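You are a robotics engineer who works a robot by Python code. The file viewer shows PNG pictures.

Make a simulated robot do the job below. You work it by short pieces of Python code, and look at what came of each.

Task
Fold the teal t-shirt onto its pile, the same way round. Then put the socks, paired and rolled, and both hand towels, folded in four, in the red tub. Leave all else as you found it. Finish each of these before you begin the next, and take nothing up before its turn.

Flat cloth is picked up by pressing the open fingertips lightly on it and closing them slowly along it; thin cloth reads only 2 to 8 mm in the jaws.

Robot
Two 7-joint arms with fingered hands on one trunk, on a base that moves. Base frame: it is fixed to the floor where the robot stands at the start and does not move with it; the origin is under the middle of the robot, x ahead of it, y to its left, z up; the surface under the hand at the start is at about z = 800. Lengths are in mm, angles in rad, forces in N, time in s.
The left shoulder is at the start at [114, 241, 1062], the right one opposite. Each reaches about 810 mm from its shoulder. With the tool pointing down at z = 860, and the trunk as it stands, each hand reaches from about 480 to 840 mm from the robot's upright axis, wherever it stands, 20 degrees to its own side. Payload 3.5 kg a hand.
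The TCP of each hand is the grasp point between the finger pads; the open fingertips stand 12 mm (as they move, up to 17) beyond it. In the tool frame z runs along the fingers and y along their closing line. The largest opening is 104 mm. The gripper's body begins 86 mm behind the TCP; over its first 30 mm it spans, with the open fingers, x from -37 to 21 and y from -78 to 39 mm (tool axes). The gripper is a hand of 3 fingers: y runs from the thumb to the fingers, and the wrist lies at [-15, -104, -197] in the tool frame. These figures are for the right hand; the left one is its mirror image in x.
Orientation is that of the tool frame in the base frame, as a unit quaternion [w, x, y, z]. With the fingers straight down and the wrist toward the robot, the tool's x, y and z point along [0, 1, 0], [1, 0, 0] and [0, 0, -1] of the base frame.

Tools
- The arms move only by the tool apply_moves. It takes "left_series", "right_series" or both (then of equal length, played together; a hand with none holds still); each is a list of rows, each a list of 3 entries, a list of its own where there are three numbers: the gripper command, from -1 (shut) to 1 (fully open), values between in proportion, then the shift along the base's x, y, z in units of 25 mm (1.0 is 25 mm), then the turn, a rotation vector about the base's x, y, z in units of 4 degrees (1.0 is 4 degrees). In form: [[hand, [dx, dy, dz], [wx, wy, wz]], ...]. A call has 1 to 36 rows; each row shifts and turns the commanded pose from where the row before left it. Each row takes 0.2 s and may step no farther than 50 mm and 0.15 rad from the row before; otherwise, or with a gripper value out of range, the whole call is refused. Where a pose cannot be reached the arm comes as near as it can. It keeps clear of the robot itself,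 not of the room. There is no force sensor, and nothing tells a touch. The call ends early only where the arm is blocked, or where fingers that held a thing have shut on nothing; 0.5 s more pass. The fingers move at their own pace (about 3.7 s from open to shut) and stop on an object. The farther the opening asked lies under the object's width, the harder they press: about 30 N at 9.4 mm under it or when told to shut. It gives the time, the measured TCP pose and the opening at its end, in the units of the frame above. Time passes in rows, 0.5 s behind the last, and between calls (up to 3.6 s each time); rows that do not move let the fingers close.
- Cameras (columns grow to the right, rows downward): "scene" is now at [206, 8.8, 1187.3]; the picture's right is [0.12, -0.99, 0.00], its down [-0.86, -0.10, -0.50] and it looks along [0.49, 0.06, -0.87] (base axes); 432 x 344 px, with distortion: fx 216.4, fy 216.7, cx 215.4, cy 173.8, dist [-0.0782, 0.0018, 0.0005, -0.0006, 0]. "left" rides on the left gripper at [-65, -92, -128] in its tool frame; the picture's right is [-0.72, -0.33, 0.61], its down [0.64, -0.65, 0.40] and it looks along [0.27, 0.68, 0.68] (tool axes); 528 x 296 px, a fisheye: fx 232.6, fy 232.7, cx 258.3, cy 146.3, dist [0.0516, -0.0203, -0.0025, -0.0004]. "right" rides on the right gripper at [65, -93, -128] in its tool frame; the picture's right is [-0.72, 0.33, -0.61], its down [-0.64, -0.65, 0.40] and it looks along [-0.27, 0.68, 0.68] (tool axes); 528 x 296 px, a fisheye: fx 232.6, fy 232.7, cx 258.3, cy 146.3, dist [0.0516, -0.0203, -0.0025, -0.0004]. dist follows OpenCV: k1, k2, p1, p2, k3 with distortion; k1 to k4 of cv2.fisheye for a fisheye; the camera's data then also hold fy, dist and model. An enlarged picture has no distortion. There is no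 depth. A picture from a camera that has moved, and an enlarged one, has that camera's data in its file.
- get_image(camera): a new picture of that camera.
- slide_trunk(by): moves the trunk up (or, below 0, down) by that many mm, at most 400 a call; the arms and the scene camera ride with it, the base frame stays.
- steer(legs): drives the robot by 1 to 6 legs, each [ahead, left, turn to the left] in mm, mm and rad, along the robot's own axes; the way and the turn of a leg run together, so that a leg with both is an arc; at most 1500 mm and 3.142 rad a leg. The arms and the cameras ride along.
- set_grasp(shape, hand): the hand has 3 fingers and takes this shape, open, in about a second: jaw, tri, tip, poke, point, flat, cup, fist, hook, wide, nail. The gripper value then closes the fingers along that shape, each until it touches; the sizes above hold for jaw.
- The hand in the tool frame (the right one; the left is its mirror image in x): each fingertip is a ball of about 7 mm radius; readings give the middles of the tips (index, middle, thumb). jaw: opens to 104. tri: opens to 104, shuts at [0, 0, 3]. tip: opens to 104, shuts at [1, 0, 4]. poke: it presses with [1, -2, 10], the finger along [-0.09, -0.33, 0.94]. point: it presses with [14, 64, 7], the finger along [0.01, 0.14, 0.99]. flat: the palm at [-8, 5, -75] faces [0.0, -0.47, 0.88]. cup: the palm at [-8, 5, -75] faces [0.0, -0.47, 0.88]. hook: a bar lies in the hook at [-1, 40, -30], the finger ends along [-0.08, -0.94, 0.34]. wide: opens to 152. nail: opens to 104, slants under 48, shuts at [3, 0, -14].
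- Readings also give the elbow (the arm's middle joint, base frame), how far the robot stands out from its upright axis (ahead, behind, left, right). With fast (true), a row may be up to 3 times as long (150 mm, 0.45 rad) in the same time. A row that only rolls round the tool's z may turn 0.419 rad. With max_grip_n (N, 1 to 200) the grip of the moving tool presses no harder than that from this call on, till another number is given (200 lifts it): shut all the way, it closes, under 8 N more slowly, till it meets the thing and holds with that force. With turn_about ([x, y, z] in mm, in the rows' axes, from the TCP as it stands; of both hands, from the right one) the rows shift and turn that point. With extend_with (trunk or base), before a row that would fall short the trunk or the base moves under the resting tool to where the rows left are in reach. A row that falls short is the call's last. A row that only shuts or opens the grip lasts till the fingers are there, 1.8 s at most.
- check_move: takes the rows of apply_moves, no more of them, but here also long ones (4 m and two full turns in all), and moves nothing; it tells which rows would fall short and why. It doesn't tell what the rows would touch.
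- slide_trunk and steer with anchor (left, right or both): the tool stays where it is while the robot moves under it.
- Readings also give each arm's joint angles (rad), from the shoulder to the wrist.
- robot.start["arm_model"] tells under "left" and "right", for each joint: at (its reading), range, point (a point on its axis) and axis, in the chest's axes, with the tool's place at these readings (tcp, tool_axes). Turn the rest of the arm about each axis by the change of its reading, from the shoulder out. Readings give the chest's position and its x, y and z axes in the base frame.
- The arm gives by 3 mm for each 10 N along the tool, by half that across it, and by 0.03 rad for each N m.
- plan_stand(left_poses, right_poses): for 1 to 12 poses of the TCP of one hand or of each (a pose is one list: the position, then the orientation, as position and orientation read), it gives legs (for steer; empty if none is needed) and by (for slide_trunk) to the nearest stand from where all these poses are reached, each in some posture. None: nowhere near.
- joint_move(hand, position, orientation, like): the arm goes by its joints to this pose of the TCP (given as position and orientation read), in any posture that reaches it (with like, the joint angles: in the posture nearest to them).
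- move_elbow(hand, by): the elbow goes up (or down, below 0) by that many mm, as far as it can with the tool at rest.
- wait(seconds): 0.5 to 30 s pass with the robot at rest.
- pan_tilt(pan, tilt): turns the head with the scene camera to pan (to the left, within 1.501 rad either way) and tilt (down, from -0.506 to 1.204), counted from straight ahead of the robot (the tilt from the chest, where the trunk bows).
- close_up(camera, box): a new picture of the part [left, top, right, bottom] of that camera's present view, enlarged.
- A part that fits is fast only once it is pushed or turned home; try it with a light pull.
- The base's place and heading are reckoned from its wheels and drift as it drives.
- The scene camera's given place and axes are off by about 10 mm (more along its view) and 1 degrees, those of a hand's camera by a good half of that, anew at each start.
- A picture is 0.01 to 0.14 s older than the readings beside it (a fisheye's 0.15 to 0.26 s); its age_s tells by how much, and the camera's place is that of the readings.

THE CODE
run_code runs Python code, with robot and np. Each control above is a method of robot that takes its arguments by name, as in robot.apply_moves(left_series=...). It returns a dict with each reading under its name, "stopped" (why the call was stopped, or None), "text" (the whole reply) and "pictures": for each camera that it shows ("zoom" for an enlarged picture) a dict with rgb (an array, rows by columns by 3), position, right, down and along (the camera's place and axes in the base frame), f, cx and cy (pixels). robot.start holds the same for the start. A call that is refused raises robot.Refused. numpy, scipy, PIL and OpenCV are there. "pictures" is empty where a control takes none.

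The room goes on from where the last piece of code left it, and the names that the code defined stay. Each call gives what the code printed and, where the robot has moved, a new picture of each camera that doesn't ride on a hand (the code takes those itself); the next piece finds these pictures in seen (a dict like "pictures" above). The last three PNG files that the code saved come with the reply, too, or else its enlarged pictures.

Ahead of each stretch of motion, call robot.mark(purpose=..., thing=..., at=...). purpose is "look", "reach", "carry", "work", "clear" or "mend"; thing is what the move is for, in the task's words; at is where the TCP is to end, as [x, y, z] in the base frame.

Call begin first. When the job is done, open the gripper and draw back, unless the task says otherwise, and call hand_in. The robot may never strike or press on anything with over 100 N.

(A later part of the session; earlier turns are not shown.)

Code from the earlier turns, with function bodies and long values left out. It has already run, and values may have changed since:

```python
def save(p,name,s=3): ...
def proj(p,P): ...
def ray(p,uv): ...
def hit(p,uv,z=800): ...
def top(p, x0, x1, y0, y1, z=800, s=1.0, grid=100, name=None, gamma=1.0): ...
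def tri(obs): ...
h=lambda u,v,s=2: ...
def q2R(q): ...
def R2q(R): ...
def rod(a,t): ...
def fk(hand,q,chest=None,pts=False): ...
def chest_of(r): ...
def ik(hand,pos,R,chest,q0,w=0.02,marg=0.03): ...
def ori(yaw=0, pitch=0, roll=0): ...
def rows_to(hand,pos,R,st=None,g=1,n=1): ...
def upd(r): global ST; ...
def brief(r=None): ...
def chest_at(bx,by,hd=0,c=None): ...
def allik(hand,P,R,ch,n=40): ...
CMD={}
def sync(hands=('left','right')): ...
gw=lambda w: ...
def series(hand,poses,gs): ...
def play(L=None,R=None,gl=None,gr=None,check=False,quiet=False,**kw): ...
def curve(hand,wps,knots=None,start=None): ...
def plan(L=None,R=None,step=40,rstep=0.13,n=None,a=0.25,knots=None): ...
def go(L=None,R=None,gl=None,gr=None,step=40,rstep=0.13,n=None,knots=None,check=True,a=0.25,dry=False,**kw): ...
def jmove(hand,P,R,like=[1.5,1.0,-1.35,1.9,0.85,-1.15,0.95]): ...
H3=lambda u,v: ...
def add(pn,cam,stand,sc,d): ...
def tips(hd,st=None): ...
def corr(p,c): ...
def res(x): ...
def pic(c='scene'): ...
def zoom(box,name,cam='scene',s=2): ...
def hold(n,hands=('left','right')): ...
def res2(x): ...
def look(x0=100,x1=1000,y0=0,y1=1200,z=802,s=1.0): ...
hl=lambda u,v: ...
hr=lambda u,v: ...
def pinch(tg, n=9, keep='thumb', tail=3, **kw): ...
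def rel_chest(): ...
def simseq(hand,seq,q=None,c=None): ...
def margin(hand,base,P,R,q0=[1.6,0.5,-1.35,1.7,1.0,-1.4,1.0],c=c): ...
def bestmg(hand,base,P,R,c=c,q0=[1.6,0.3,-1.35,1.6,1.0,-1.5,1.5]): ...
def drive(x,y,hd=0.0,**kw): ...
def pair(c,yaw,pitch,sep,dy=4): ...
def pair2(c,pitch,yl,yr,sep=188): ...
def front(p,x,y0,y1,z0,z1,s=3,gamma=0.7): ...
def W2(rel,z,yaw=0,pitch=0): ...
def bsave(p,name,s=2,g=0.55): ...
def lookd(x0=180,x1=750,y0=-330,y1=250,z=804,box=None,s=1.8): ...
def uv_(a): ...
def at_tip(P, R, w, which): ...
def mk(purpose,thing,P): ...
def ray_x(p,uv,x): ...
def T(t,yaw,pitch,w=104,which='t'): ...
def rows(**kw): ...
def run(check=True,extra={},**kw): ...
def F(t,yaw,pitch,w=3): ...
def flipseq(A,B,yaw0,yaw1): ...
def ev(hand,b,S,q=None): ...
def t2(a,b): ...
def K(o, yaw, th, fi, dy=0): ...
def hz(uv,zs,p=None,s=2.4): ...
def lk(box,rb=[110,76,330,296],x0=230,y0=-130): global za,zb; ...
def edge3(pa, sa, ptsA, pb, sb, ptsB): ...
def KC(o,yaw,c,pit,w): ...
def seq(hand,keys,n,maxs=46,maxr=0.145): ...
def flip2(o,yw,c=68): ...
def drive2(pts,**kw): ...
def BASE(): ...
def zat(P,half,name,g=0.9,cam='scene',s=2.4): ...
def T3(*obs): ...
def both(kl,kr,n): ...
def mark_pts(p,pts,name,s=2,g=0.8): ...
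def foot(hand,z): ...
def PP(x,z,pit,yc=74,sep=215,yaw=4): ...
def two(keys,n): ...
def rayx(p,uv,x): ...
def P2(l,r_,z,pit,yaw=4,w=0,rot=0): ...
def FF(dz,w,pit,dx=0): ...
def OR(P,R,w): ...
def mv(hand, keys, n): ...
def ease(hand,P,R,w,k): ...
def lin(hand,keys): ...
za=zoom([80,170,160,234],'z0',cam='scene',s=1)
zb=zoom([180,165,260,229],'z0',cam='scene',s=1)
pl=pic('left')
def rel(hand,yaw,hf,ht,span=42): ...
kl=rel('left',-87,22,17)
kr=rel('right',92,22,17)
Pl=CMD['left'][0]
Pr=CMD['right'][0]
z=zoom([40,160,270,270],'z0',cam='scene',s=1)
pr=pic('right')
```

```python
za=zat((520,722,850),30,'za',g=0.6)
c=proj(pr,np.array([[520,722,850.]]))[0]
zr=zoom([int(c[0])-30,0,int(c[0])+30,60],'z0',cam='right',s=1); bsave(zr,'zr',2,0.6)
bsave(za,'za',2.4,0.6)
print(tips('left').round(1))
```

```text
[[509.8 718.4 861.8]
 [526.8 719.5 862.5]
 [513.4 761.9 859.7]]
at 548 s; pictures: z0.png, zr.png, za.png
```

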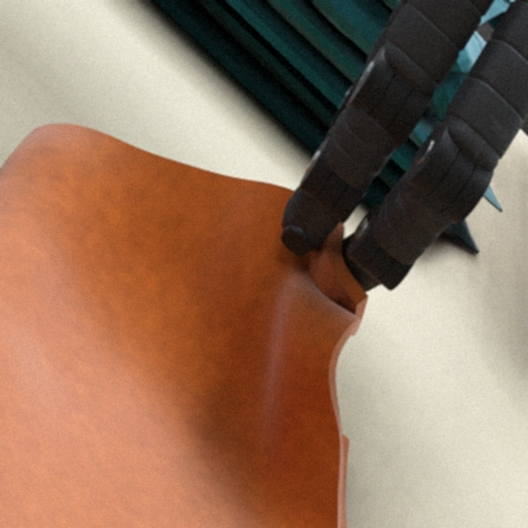

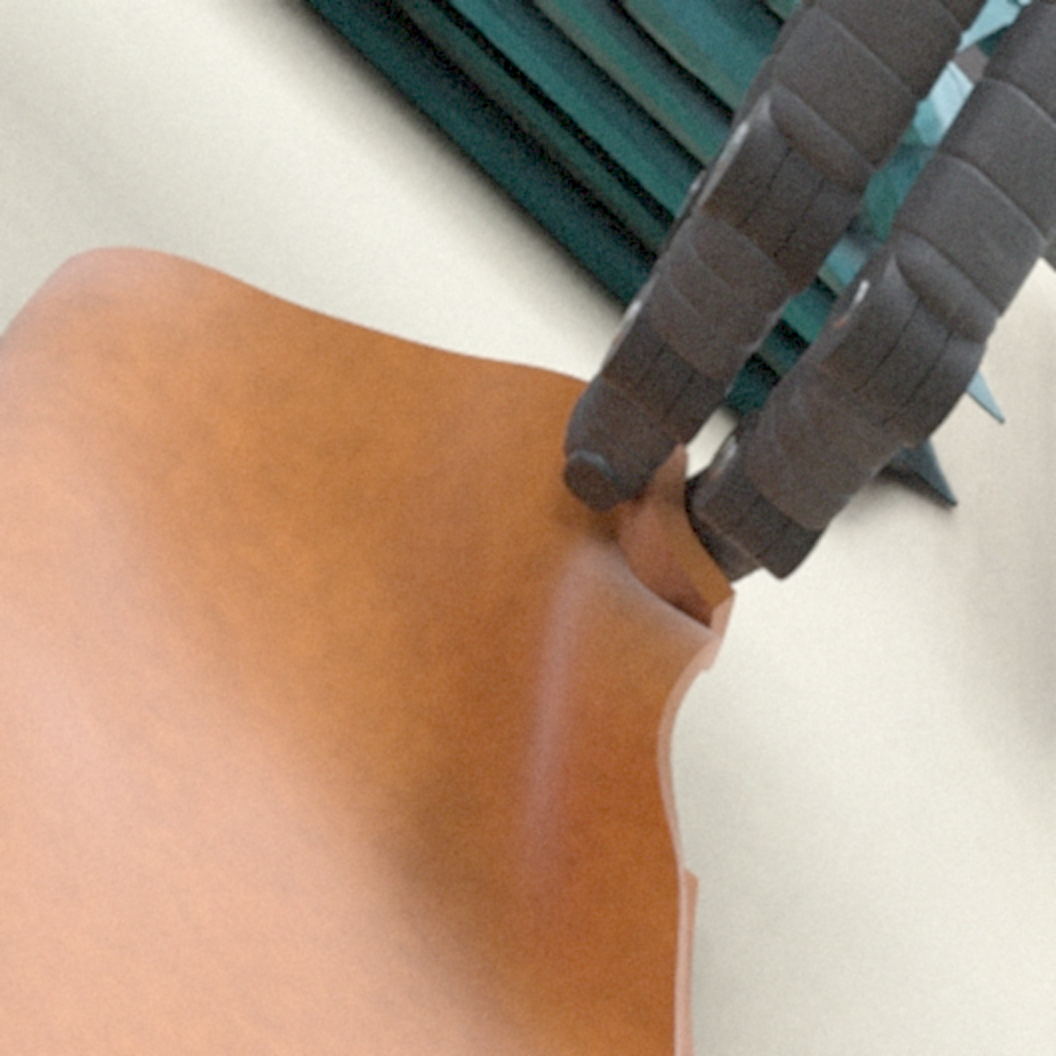

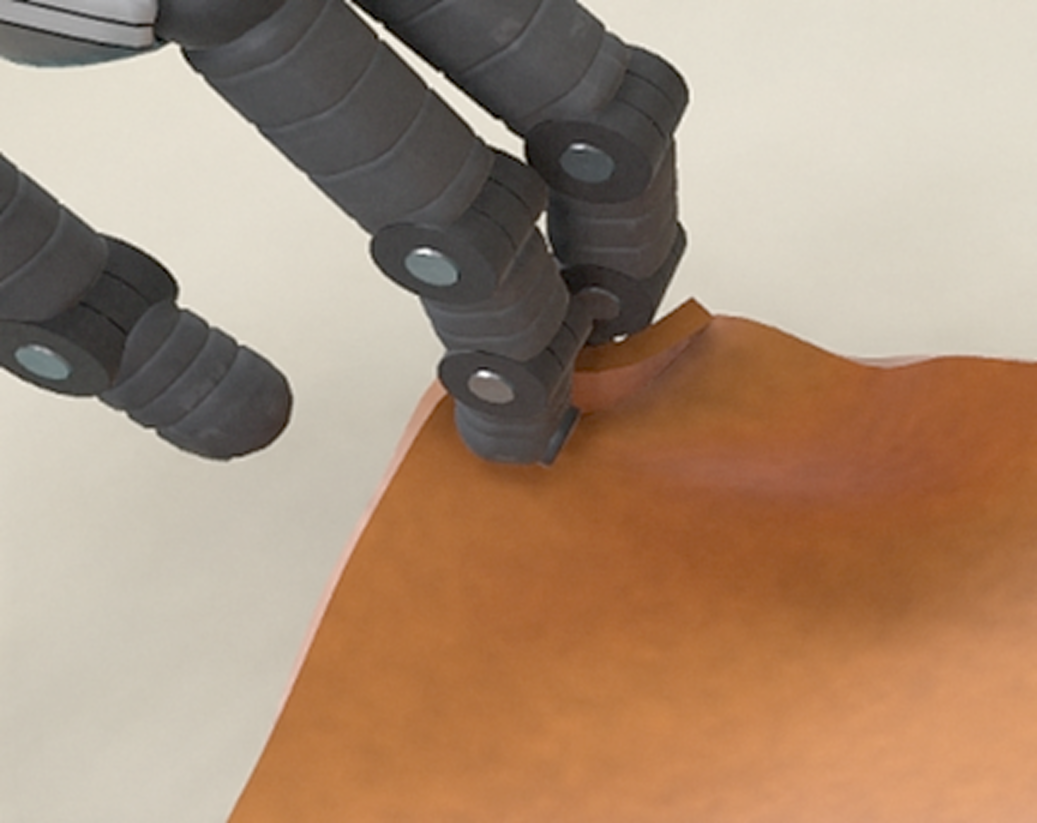

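```python
mk('mend','orange hand towel, hold it down',(545,530,817))
r=run(**both([((524,735,855),-87,6,29,'c'),((528,733,846),-87,6,29,'c')],[((545,520,865),78,4,30,'c'),((545,530,817),80,2,30,'c')],[5,3]))
mk('mend','orange hand towel, free the wedged edge',(530,775,852))
r=run(left=seq('left',[((530,775,852),-87,6,29,'c')],[4]))
z=zoom([40,160,270,270],'z0',cam='scene',s=1); bsave(z,'z',2.4,0.7)
zl=zat((515,740,812),90,'zl',g=0.7,cam='left',s=2)
```

```text
left err [-0.4 -0.2 -0.4] w 30.0 [[-5.9, 21.4, 4.2], [11.7, 21.3, 4.0], [0.0, -21.8, 2.6]] None
   right err [ 0.  -0.9  2. ] w 29.8 [[5.4, 21.0, 4.0], [-10.9, 21.9, 3.9], [0.3, -23.3, 3.0]] None
   left err [-0.1  0.5 -0.6] w 30.0 [[-5.9, 21.4, 4.2], [10.8, 21.1, 4.3], [0.0, -21.8, 2.6]] None
at 552 s; pictures: scene, z.png, z0.png, zl.png
```

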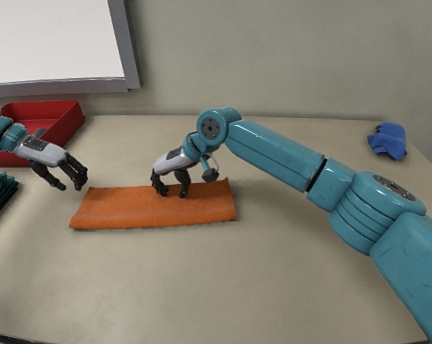

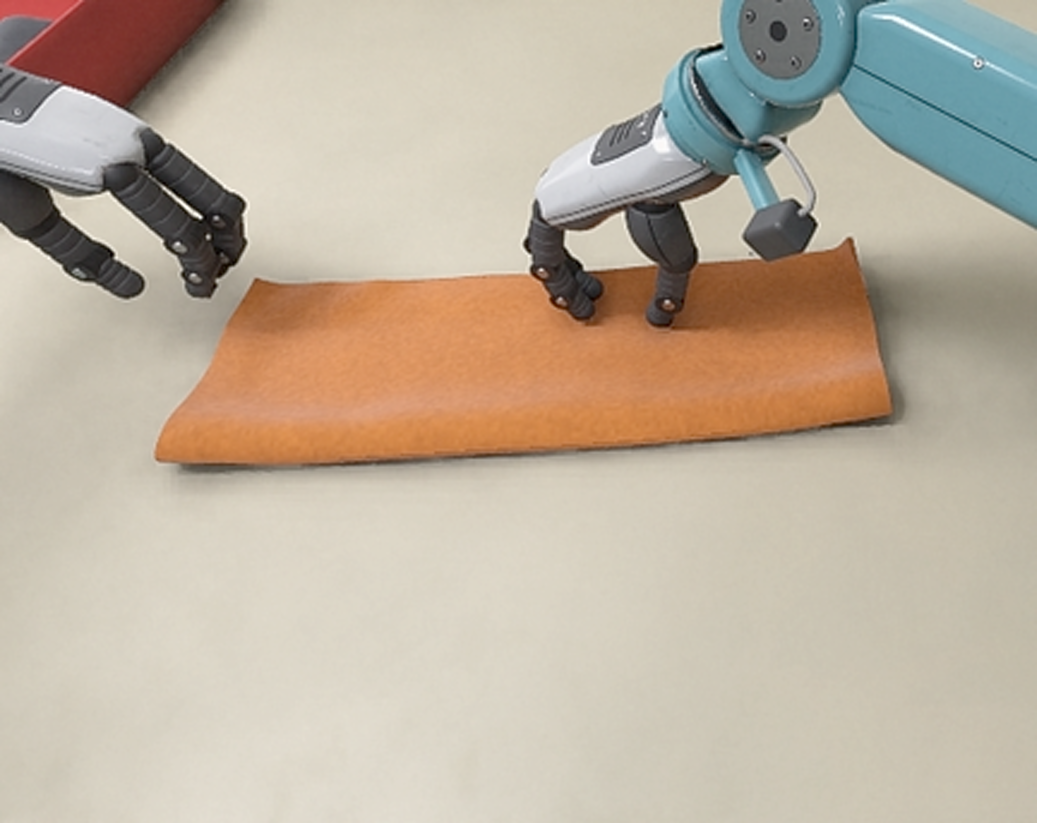

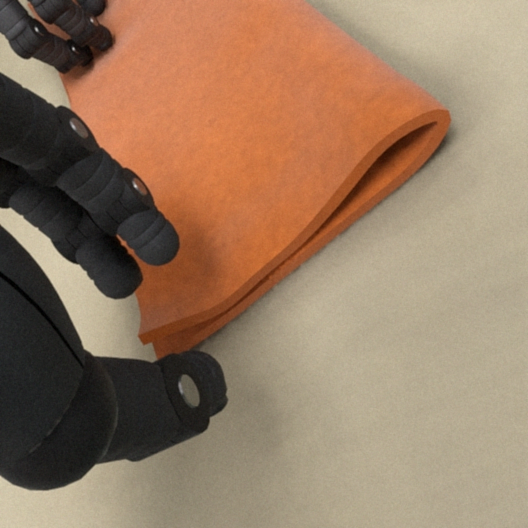

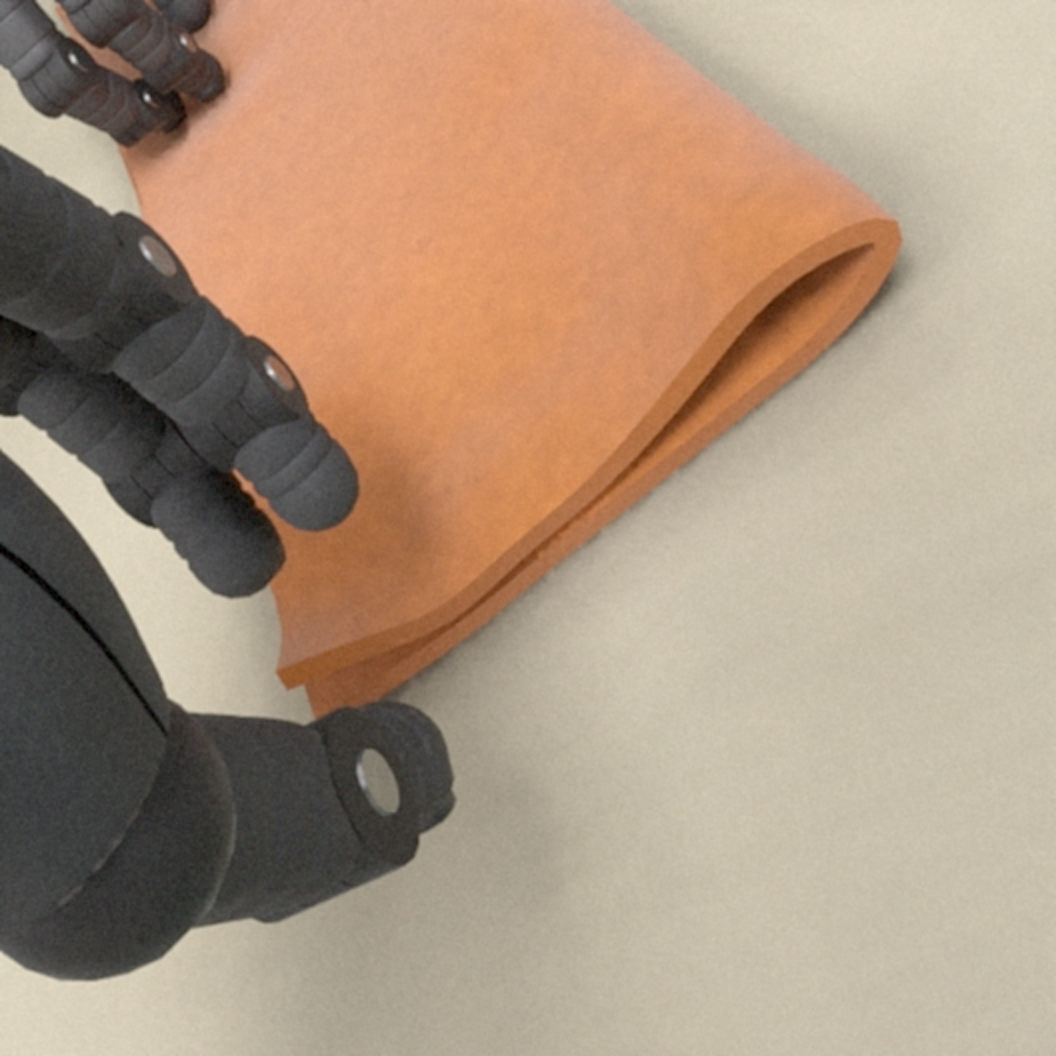

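```python
for uv,zz in [((900,235),815),((780,385),800),((640,500),800),((500,613),800),((390,695),800),((640,425),810),((500,556),810),((277,670),820)]: print(uv,hit(zl,np.array(uv)/2,zz)[0].round(1))
T3((z,2.4,(256,278)),(zl,2,(277,670)))
for uv,zz in [((156,458),812),((890,413),808),((850,238),815),((520,452),805),((450,278),809)]: print(uv,hit(z,np.array(uv)/2.4,zz)[0].round(1))
```

```text
(900, 235) [440.7 748.5 815. ]
(780, 385) [467.2 747.  800. ]
(640, 500) [496.  749.8 800. ]
(500, 613) [526.8 752.5 800. ]
(390, 695) [552.1 753.6 800. ]
(640, 425) [487.8 745.1 810. ]
(500, 556) [518.8 750.3 810. ]
(277, 670) [560.6 750.4 820. ]
[561.2 749.6 818.8] [0.2 0.2]
(156, 458) [441.  749.4 812. ]
(890, 413) [478.6 373.  808. ]
(850, 238) [607.7 391.5 815. ]
(520, 452) [452.5 568.  805. ]
(450, 278) [572.7 638.9 809. ]
at 552 s; pictures: none, as the robot has not moved
```

```python
yw=-86; o=np.array([501.,750])-uv_(yw)[:2]*11
mk('reach','orange hand towel, end of the strip',(502,738,811))
r=run(**both([K(o,yw,(0,36),(45,40)),K(o,yw,(0,20),(45,24)),K(o,yw,(0,6.6),(45,11))],[((540,515,865),78,3,30,'c'),((490,390,925),50,6,32,'c'),((440,270,960),20,8,34,'c')],[2,4,4]))
print(tips('left').round(1))
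r=run(left=seq('left',[K(o,yw,(1,6.6),(35,11))],[4]))
print(tips('left').round(1))
za=zat((502,742,812),36,'z',g=0.7)
zl=zat((502,742,812),70,'zl',g=0.7,cam='left',s=2)
```

```text
left err [0.3 0.1 3.1] w 27.2 [[-6.0, 22.1, 5.1], [10.6, 22.5, 4.5], [0.4, -22.6, 3.7]] None
   right err [ 0.2 -0.5  0.4] w 34.5 [[6.8, 23.8, 4.2], [-11.1, 23.3, 4.3], [-0.4, -24.1, 2.8]] None
[[497.7 716.1 812.9]
 [514.2 716.9 813.6]
 [501.  761.  809.1]]
   left err [ 0.2 -0.8  2.9] w 15.2 [[-5.9, 12.2, 2.1], [10.9, 12.3, 2.0], [-1.6, -9.3, 1.1]] None
[[496.7 730.  815. ]
 [513.4 731.1 815.2]
 [499.5 751.7 812.7]]
at 557 s; pictures: scene, z.png, z0.png, zl.png
```

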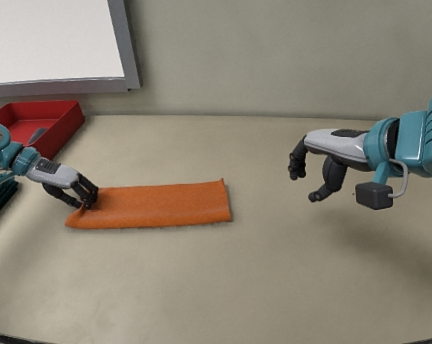

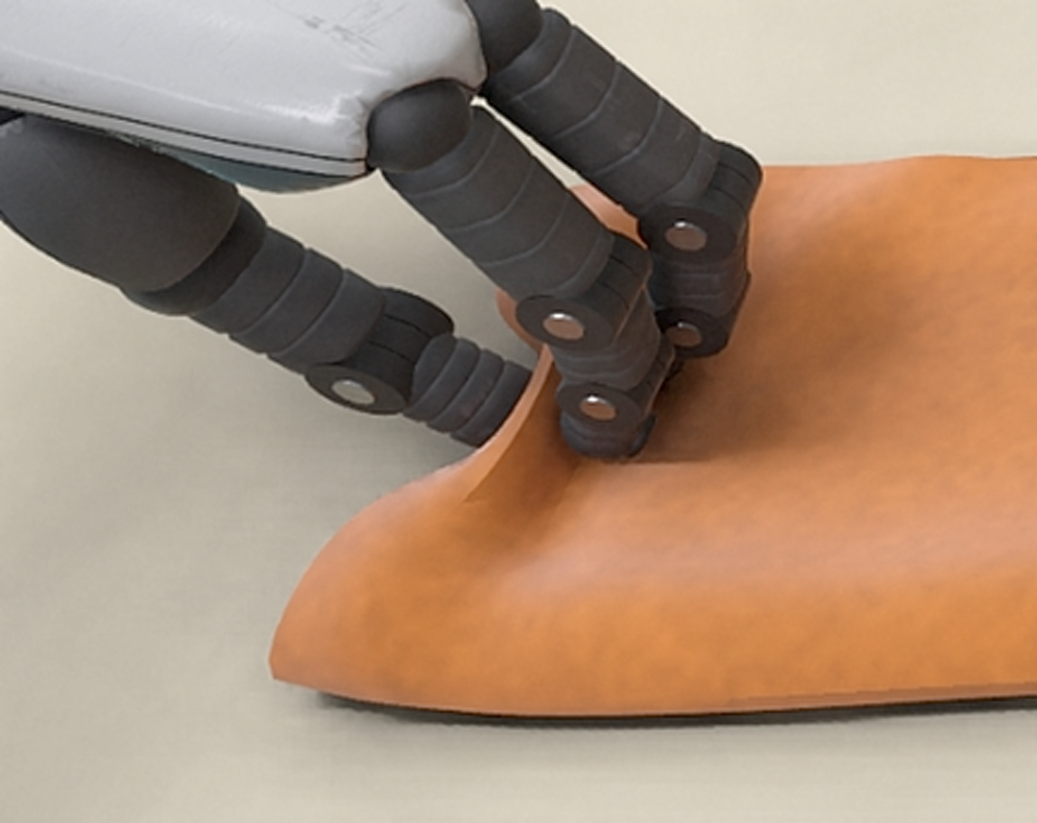

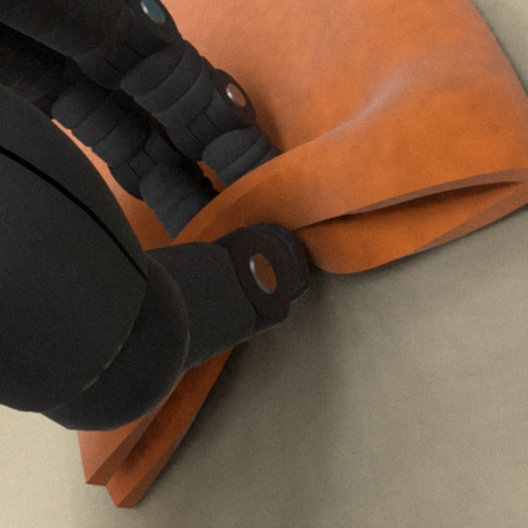

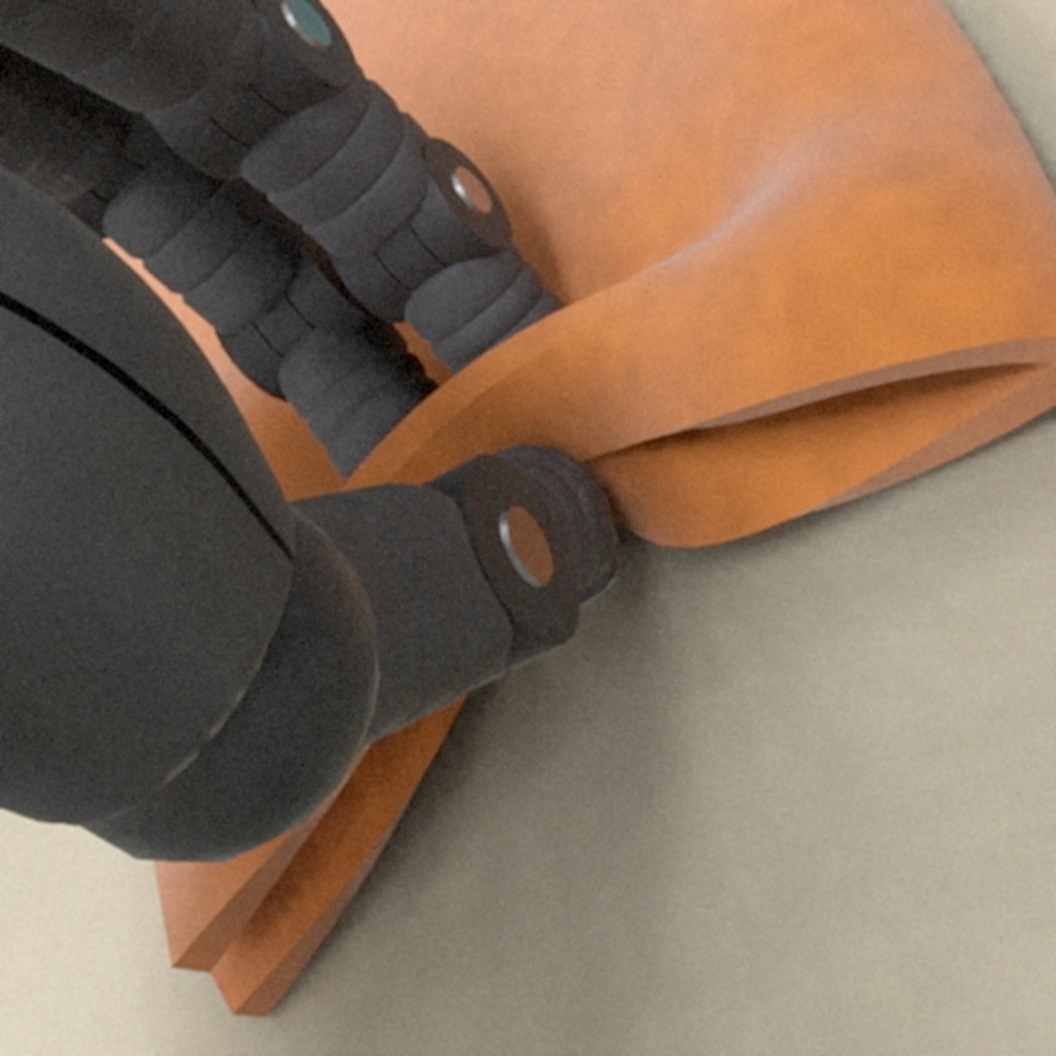

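```python
P,R=CMD['left']; print(P)
Pn=np.array([P[0],P[1]-1,813.0])
r=run(left=seq('left',[(Pn,yw,8,4,'c'),(Pn,yw,8,0,'c'),(Pn,yw,8,0,'c')],[3,1,2]))
print(tips('left').round(1))
mk('carry','orange hand towel, to the red tub',(502,720,900))
r=run(left=seq('left',[(Pn+[0,-3,25],yw,8,0,'c'),(Pn+[1,-20,90],yw,8,0,'c')],[2,2]))
z=zoom([40,150,270,260],'z0',cam='scene',s=1); bsave(z,'z',2.4,0.7)
pl=pic('left'); bsave(pl,'l',2,0.7)
```

```text
[501.45055677 743.55673804 812.25167752]
   left err [ 0.9 -0.4  2.7] w 6.2 [[-7.2, 9.1, 3.5], [9.8, 9.5, 1.8], [-1.3, -8.9, 2.1]] None
[[495.9 732.2 813.5]
 [512.9 733.3 815.3]
 [500.5 750.6 812.3]]
   left err [-0.3  0.2 -0.5] w 4.2 [[-5.0, 9.3, 3.1], [11.2, 7.3, 2.3], [-0.2, -8.9, 1.9]] None
at 560 s; pictures: scene, z0.png, z.png, l.png
```

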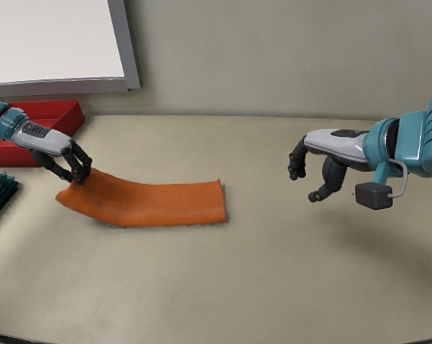

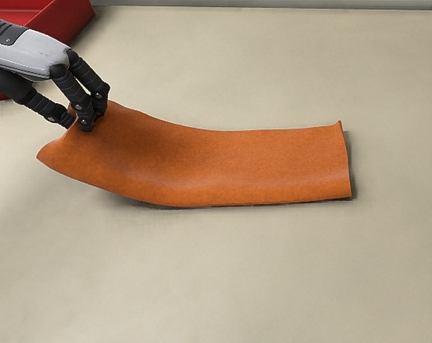

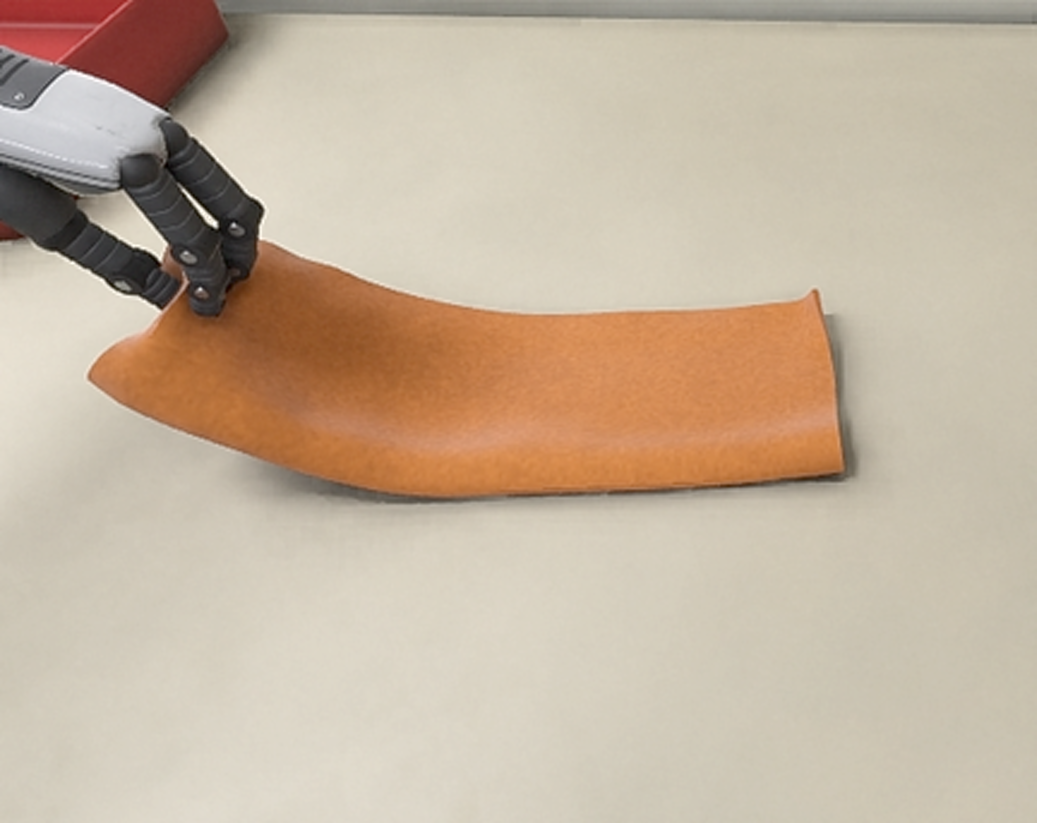

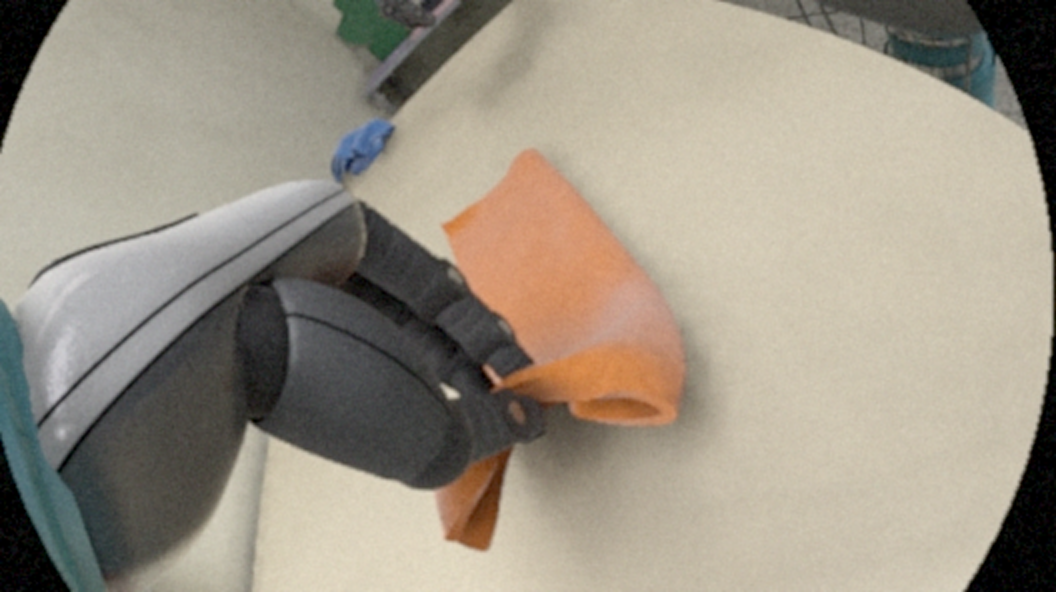

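```python
keys=[((503,670,1020),-80,12,0,'c'),((505,630,1150),-62,16,0,'c'),((510,650,1270),-30,22,0,'c')]
r=run(left=seq('left',keys,[4,4,5]))
ps=pic('scene'); bsave(ps,'s',2.4,0.7)
pl=pic('left'); bsave(pl,'l',2,0.7)
pr=pic('right'); bsave(pr,'r',2,0.7)
```

```text
left err [-0.1  0.3 -0.4] w 0.8 [[-6.0, 5.7, 4.6], [12.3, 9.1, 3.4], [3.8, -7.6, 1.6]] None
at 564 s; pictures: scene, s.png, l.png, r.png
```

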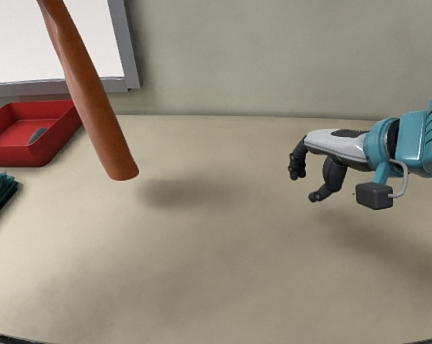

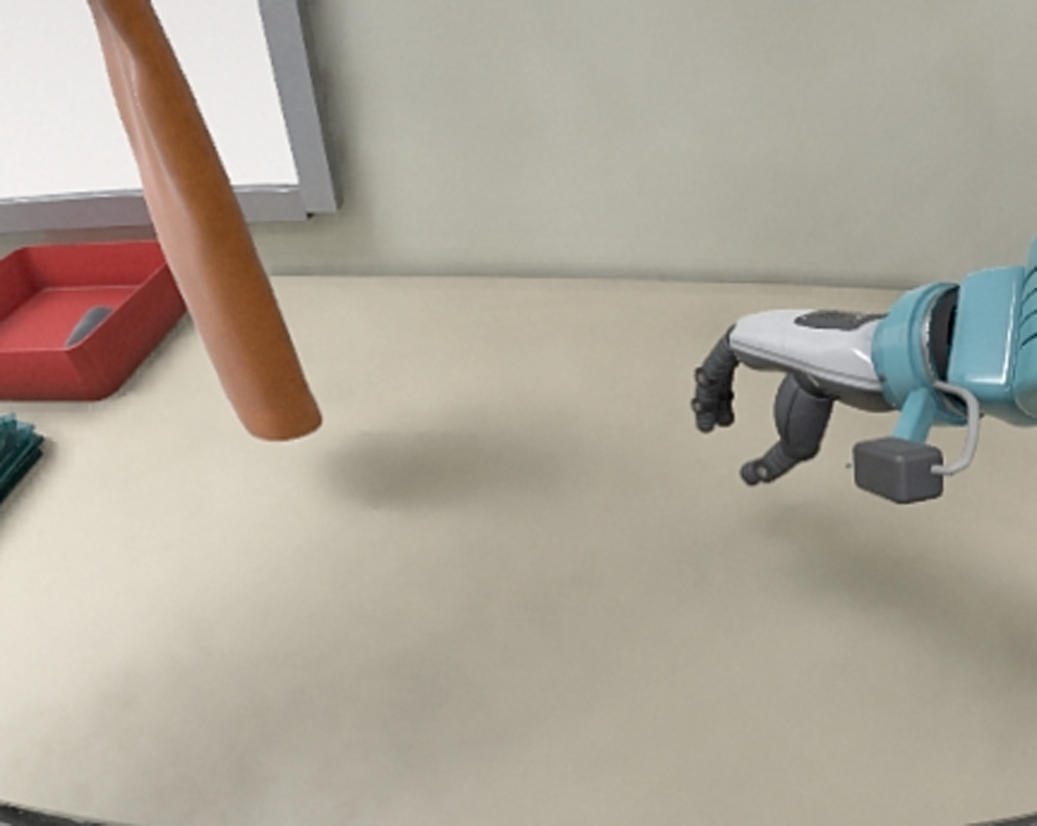

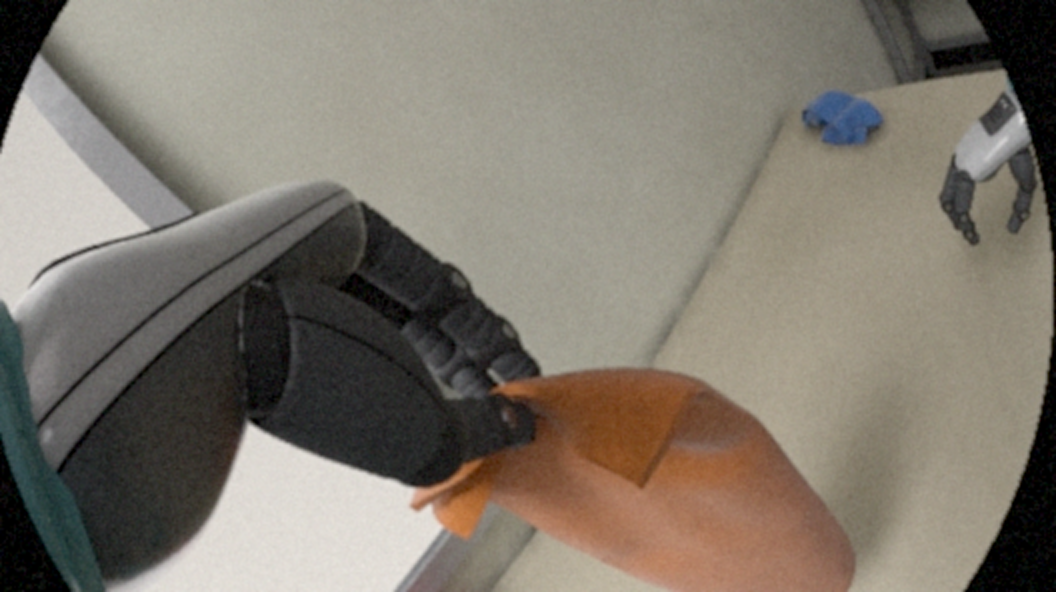

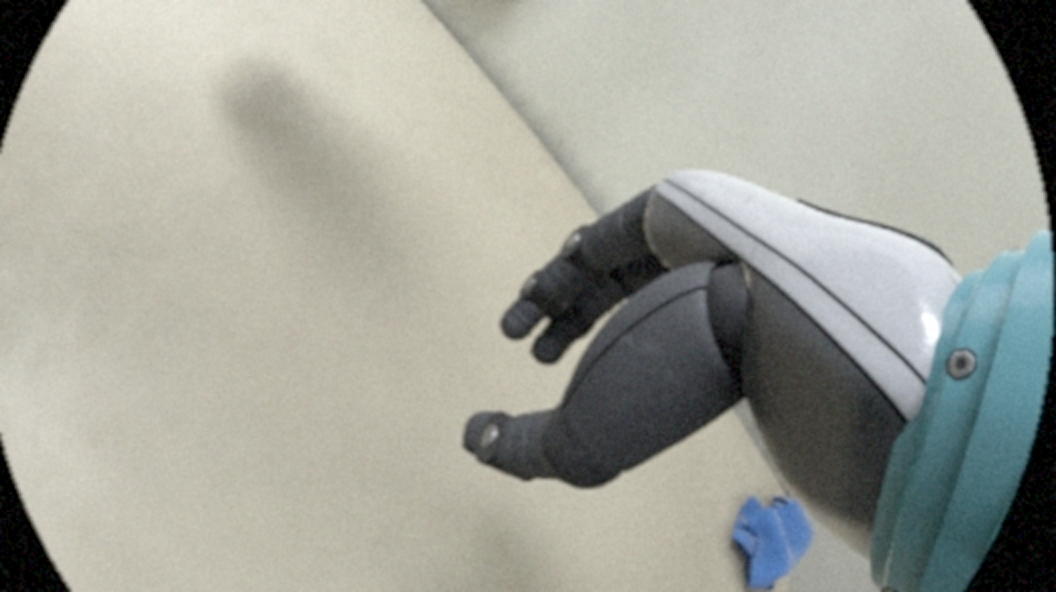

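```python
r=run(left=seq('left',[((530,655,1305),-4,30,0,'c')],[5]))
drive2([(30,915,0.0)])
r=upd(robot.pan_tilt(pan=0.38,tilt=0.62)); sync(); brief()
ps=pic('scene'); bsave(ps,'s',2.4,0.8)
pl=pic('left'); bsave(pl,'l',2,0.7)
```

```text
left err [-0.6  0.5 -0.1] w 0.0 [[-6.0, 5.7, 4.6], [11.8, 10.0, 5.0], [6.7, -7.2, 2.1]] None
base [28.9, 921.5, -0.004] None
t 572.7 stopped None base [28.9, 922.0, -0.004] chest [124.9, 922.0, 1065.6] trunk [-160.0, 594.0]
  left [611.0, 1151.6, 1304.7] [0.19, 0.707, 0.658, 0.176] w 0.0 q [2.676, 0.764, -1.452, 1.529, 1.386, -1.403, 0.73] elb [301.0, 1351.0, 1239.0]
  right [521.5, 766.1, 960.0] [0.042, 0.571, 0.818, 0.058] w 34.5 q [1.738, 0.962, -1.121, 2.37, 1.119, -1.456, 1.012] elb [338.0, 449.0, 1053.0]
at 573 s; pictures: scene, s.png, l.png
```

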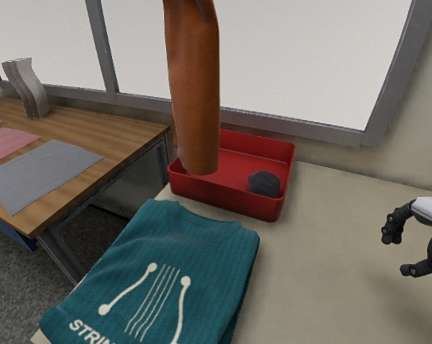

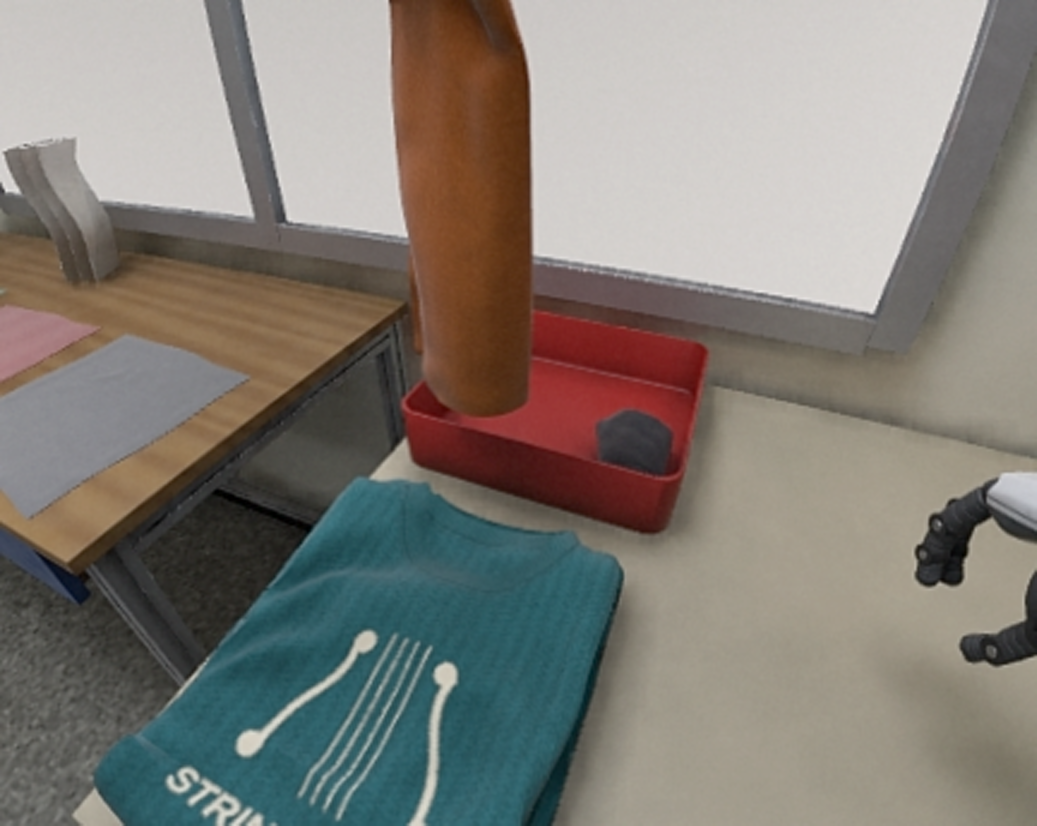

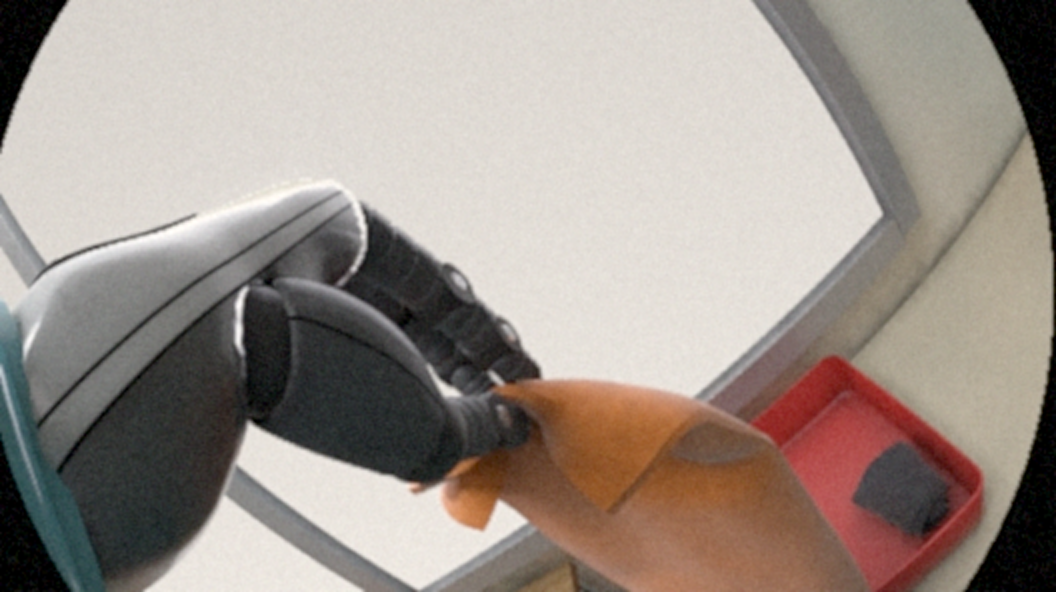

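```python
for uv in [(708,348),(680,478),(403,403),(540,312),(540,445)]: print(uv,hit(ps,np.array(uv)/2.4,886)[0].round())
for uv in [(597,430),(598,455),(630,410),(672,440)]: print('sock',uv,hit(ps,np.array(uv)/2.4,835)[0].round())
for uv in [(832,357),(982,485),(880,592)]: print('L',uv,hit(pl,np.array(uv)/2,886)[0].round())
for uv in [(853,497),(895,442)]: print('L sock',uv,hit(pl,np.array(uv)/2,835)[0].round())
z=zoom([140,110,260,206],'z0',cam='scene',s=1); bsave(z,'z',2.4,0.6)
for uv in [(424,385),(480,416),(528,398),(415,348)]: print(uv,[np.round(ray_x(ps,np.array(uv)/2.4,x)).tolist() for x in (570,610,650)])
```

```text
(708, 348) [933. 946. 886.]
(680, 478) [658. 946. 886.]
(403, 403) [ 660. 1256.  886.]
(540, 312) [ 942. 1193.  886.]
(540, 445) [ 652. 1087.  886.]
sock (597, 430) [ 763. 1051.  835.]
sock (598, 455) [ 719. 1038.  835.]
sock (630, 410) [ 820. 1023.  835.]
sock (672, 440) [780. 962. 835.]
L (832, 357) [934. 951. 886.]
L (982, 485) [652. 955. 886.]
L (880, 592) [ 645. 1092.  886.]
L sock (853, 497) [ 782. 1052.  835.]
L sock (895, 442) [799. 970. 835.]
(424, 385) [[570.0, 1164.0, 990.0], [610.0, 1191.0, 958.0], [650.0, 1218.0, 927.0]]
(480, 416) [[570.0, 1113.0, 972.0], [610.0, 1133.0, 939.0], [650.0, 1154.0, 905.0]]
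(528, 398) [[570.0, 1072.0, 1002.0], [610.0, 1086.0, 972.0], [650.0, 1101.0, 942.0]]
(415, 348) [[570.0, 1169.0, 1024.0], [610.0, 1196.0, 997.0], [650.0, 1224.0, 970.0]]
at 575 s; pictures: z0.png, z.png
```

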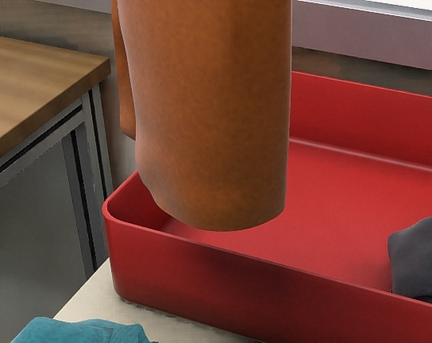

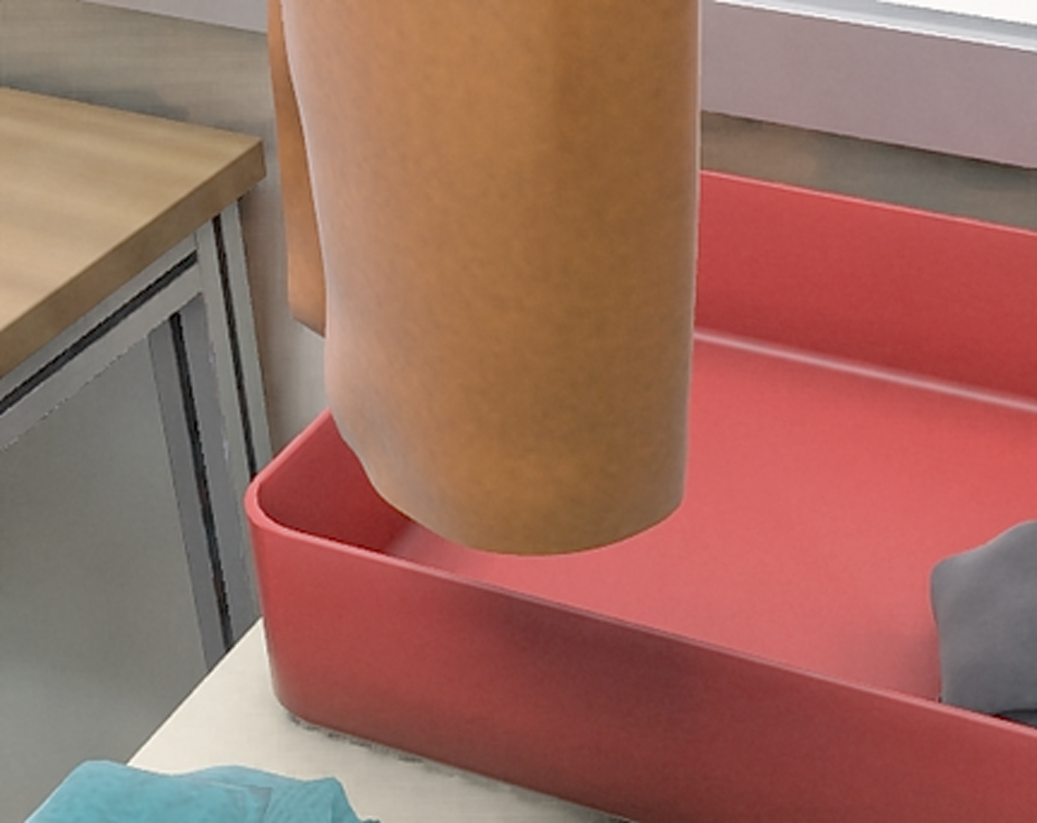

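```python
mk('carry','orange hand towel, into the red tub',(890,1152,1000))
keys=[((690,1152,1285),0,30,0,'c'),((722,1152,1235),0,29,0,'c'),((728,1152,1172),0,28,0,'c'),((775,1152,1140),0,28,0,'c'),((830,1152,1085),0,28,0,'c')]
r=run(left=seq('left',keys,[3,2,3,2,2]))
ps=pic('scene'); bsave(ps,'s',2.4,0.8)
z=zoom([150,90,310,218],'z0',cam='scene',s=1); bsave(z,'z',2.4,0.6)
pl=pic('left'); bsave(pl,'l',2,0.7)
```

```text
left err [-0.1  0.5  0.5] w 0.2 [[-6.5, 5.1, 2.7], [10.6, 10.1, 4.7], [6.6, -7.0, 0.8]] None
at 579 s; pictures: scene, z0.png, z.png, l.png
```

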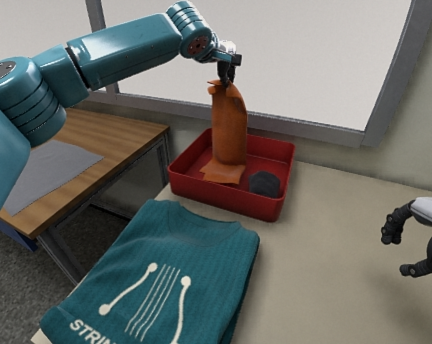

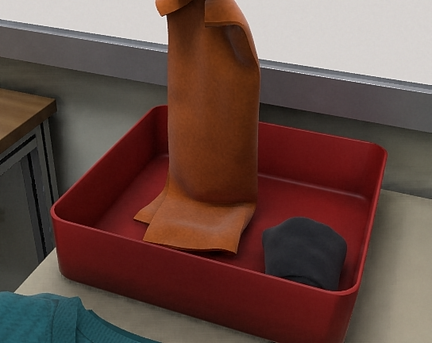

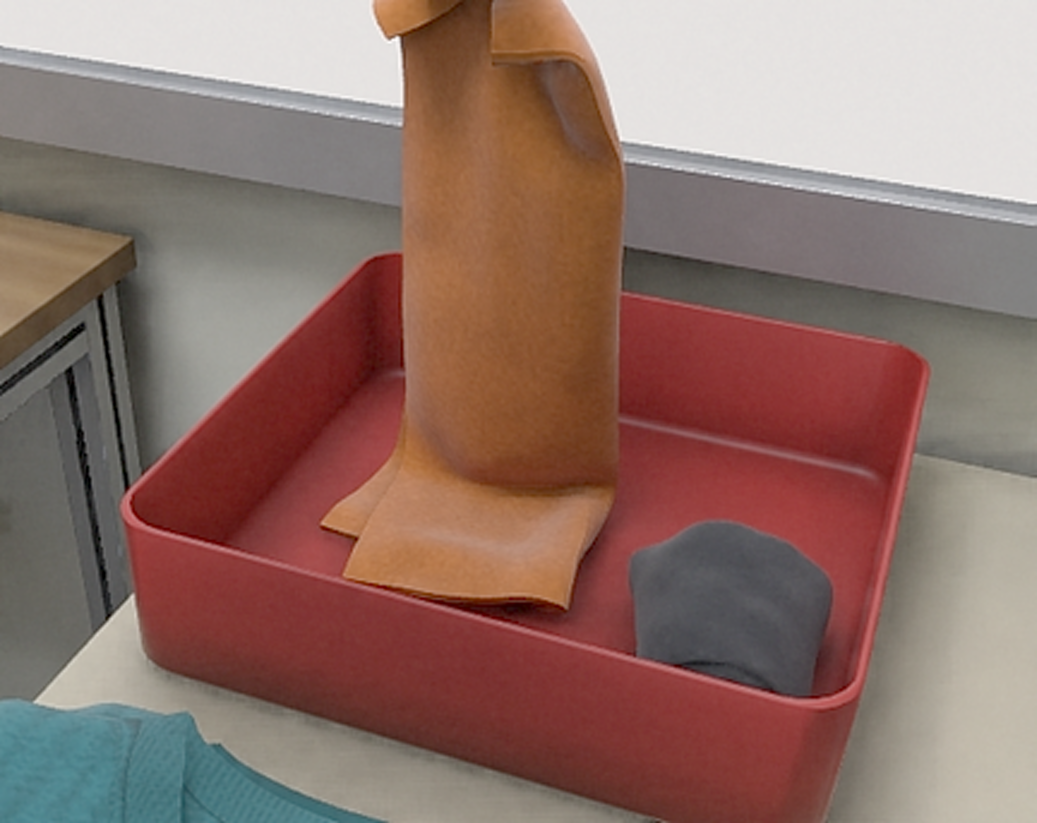

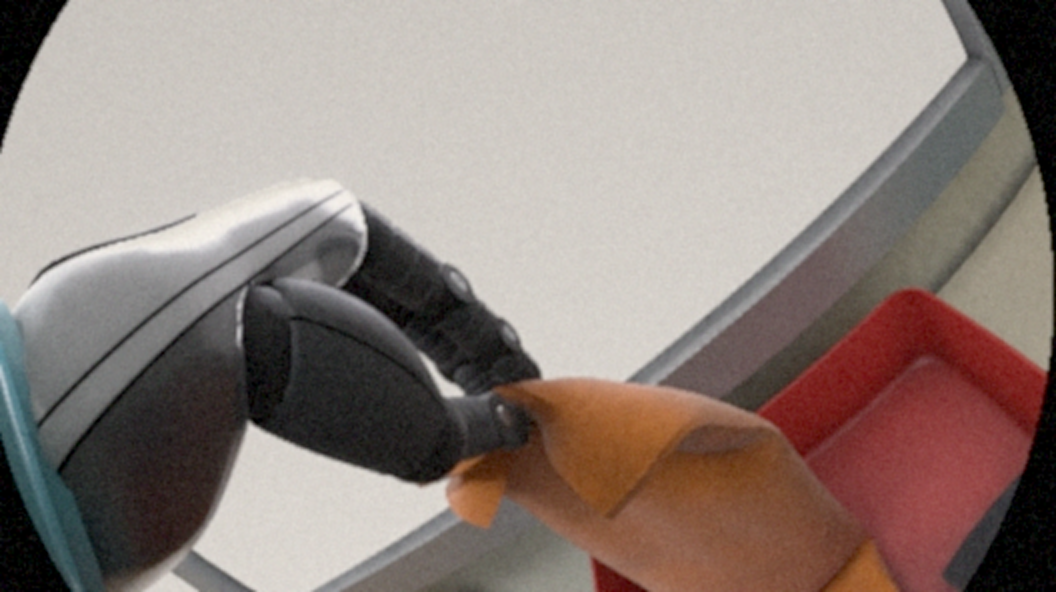

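```python
for uv,zz in [((345,575),812),((322,525),808),((568,608),815),((612,487),815),((405,440),815),((510,487),815)]: print(uv,hit(z,np.array(uv)/2.4,zz)[0].round())
za=zoom([180,130,270,202],'z0',cam='scene',s=1); bsave(za,'za',2.4,0.55)
```

```text
(345, 575) [ 737. 1188.  812.]
(322, 525) [ 775. 1218.  808.]
(568, 608) [ 753. 1077.  815.]
(612, 487) [ 859. 1086.  815.]
(405, 440) [ 858. 1206.  815.]
(510, 487) [ 837. 1136.  815.]
at 579 s; pictures: z0.png, za.png
```

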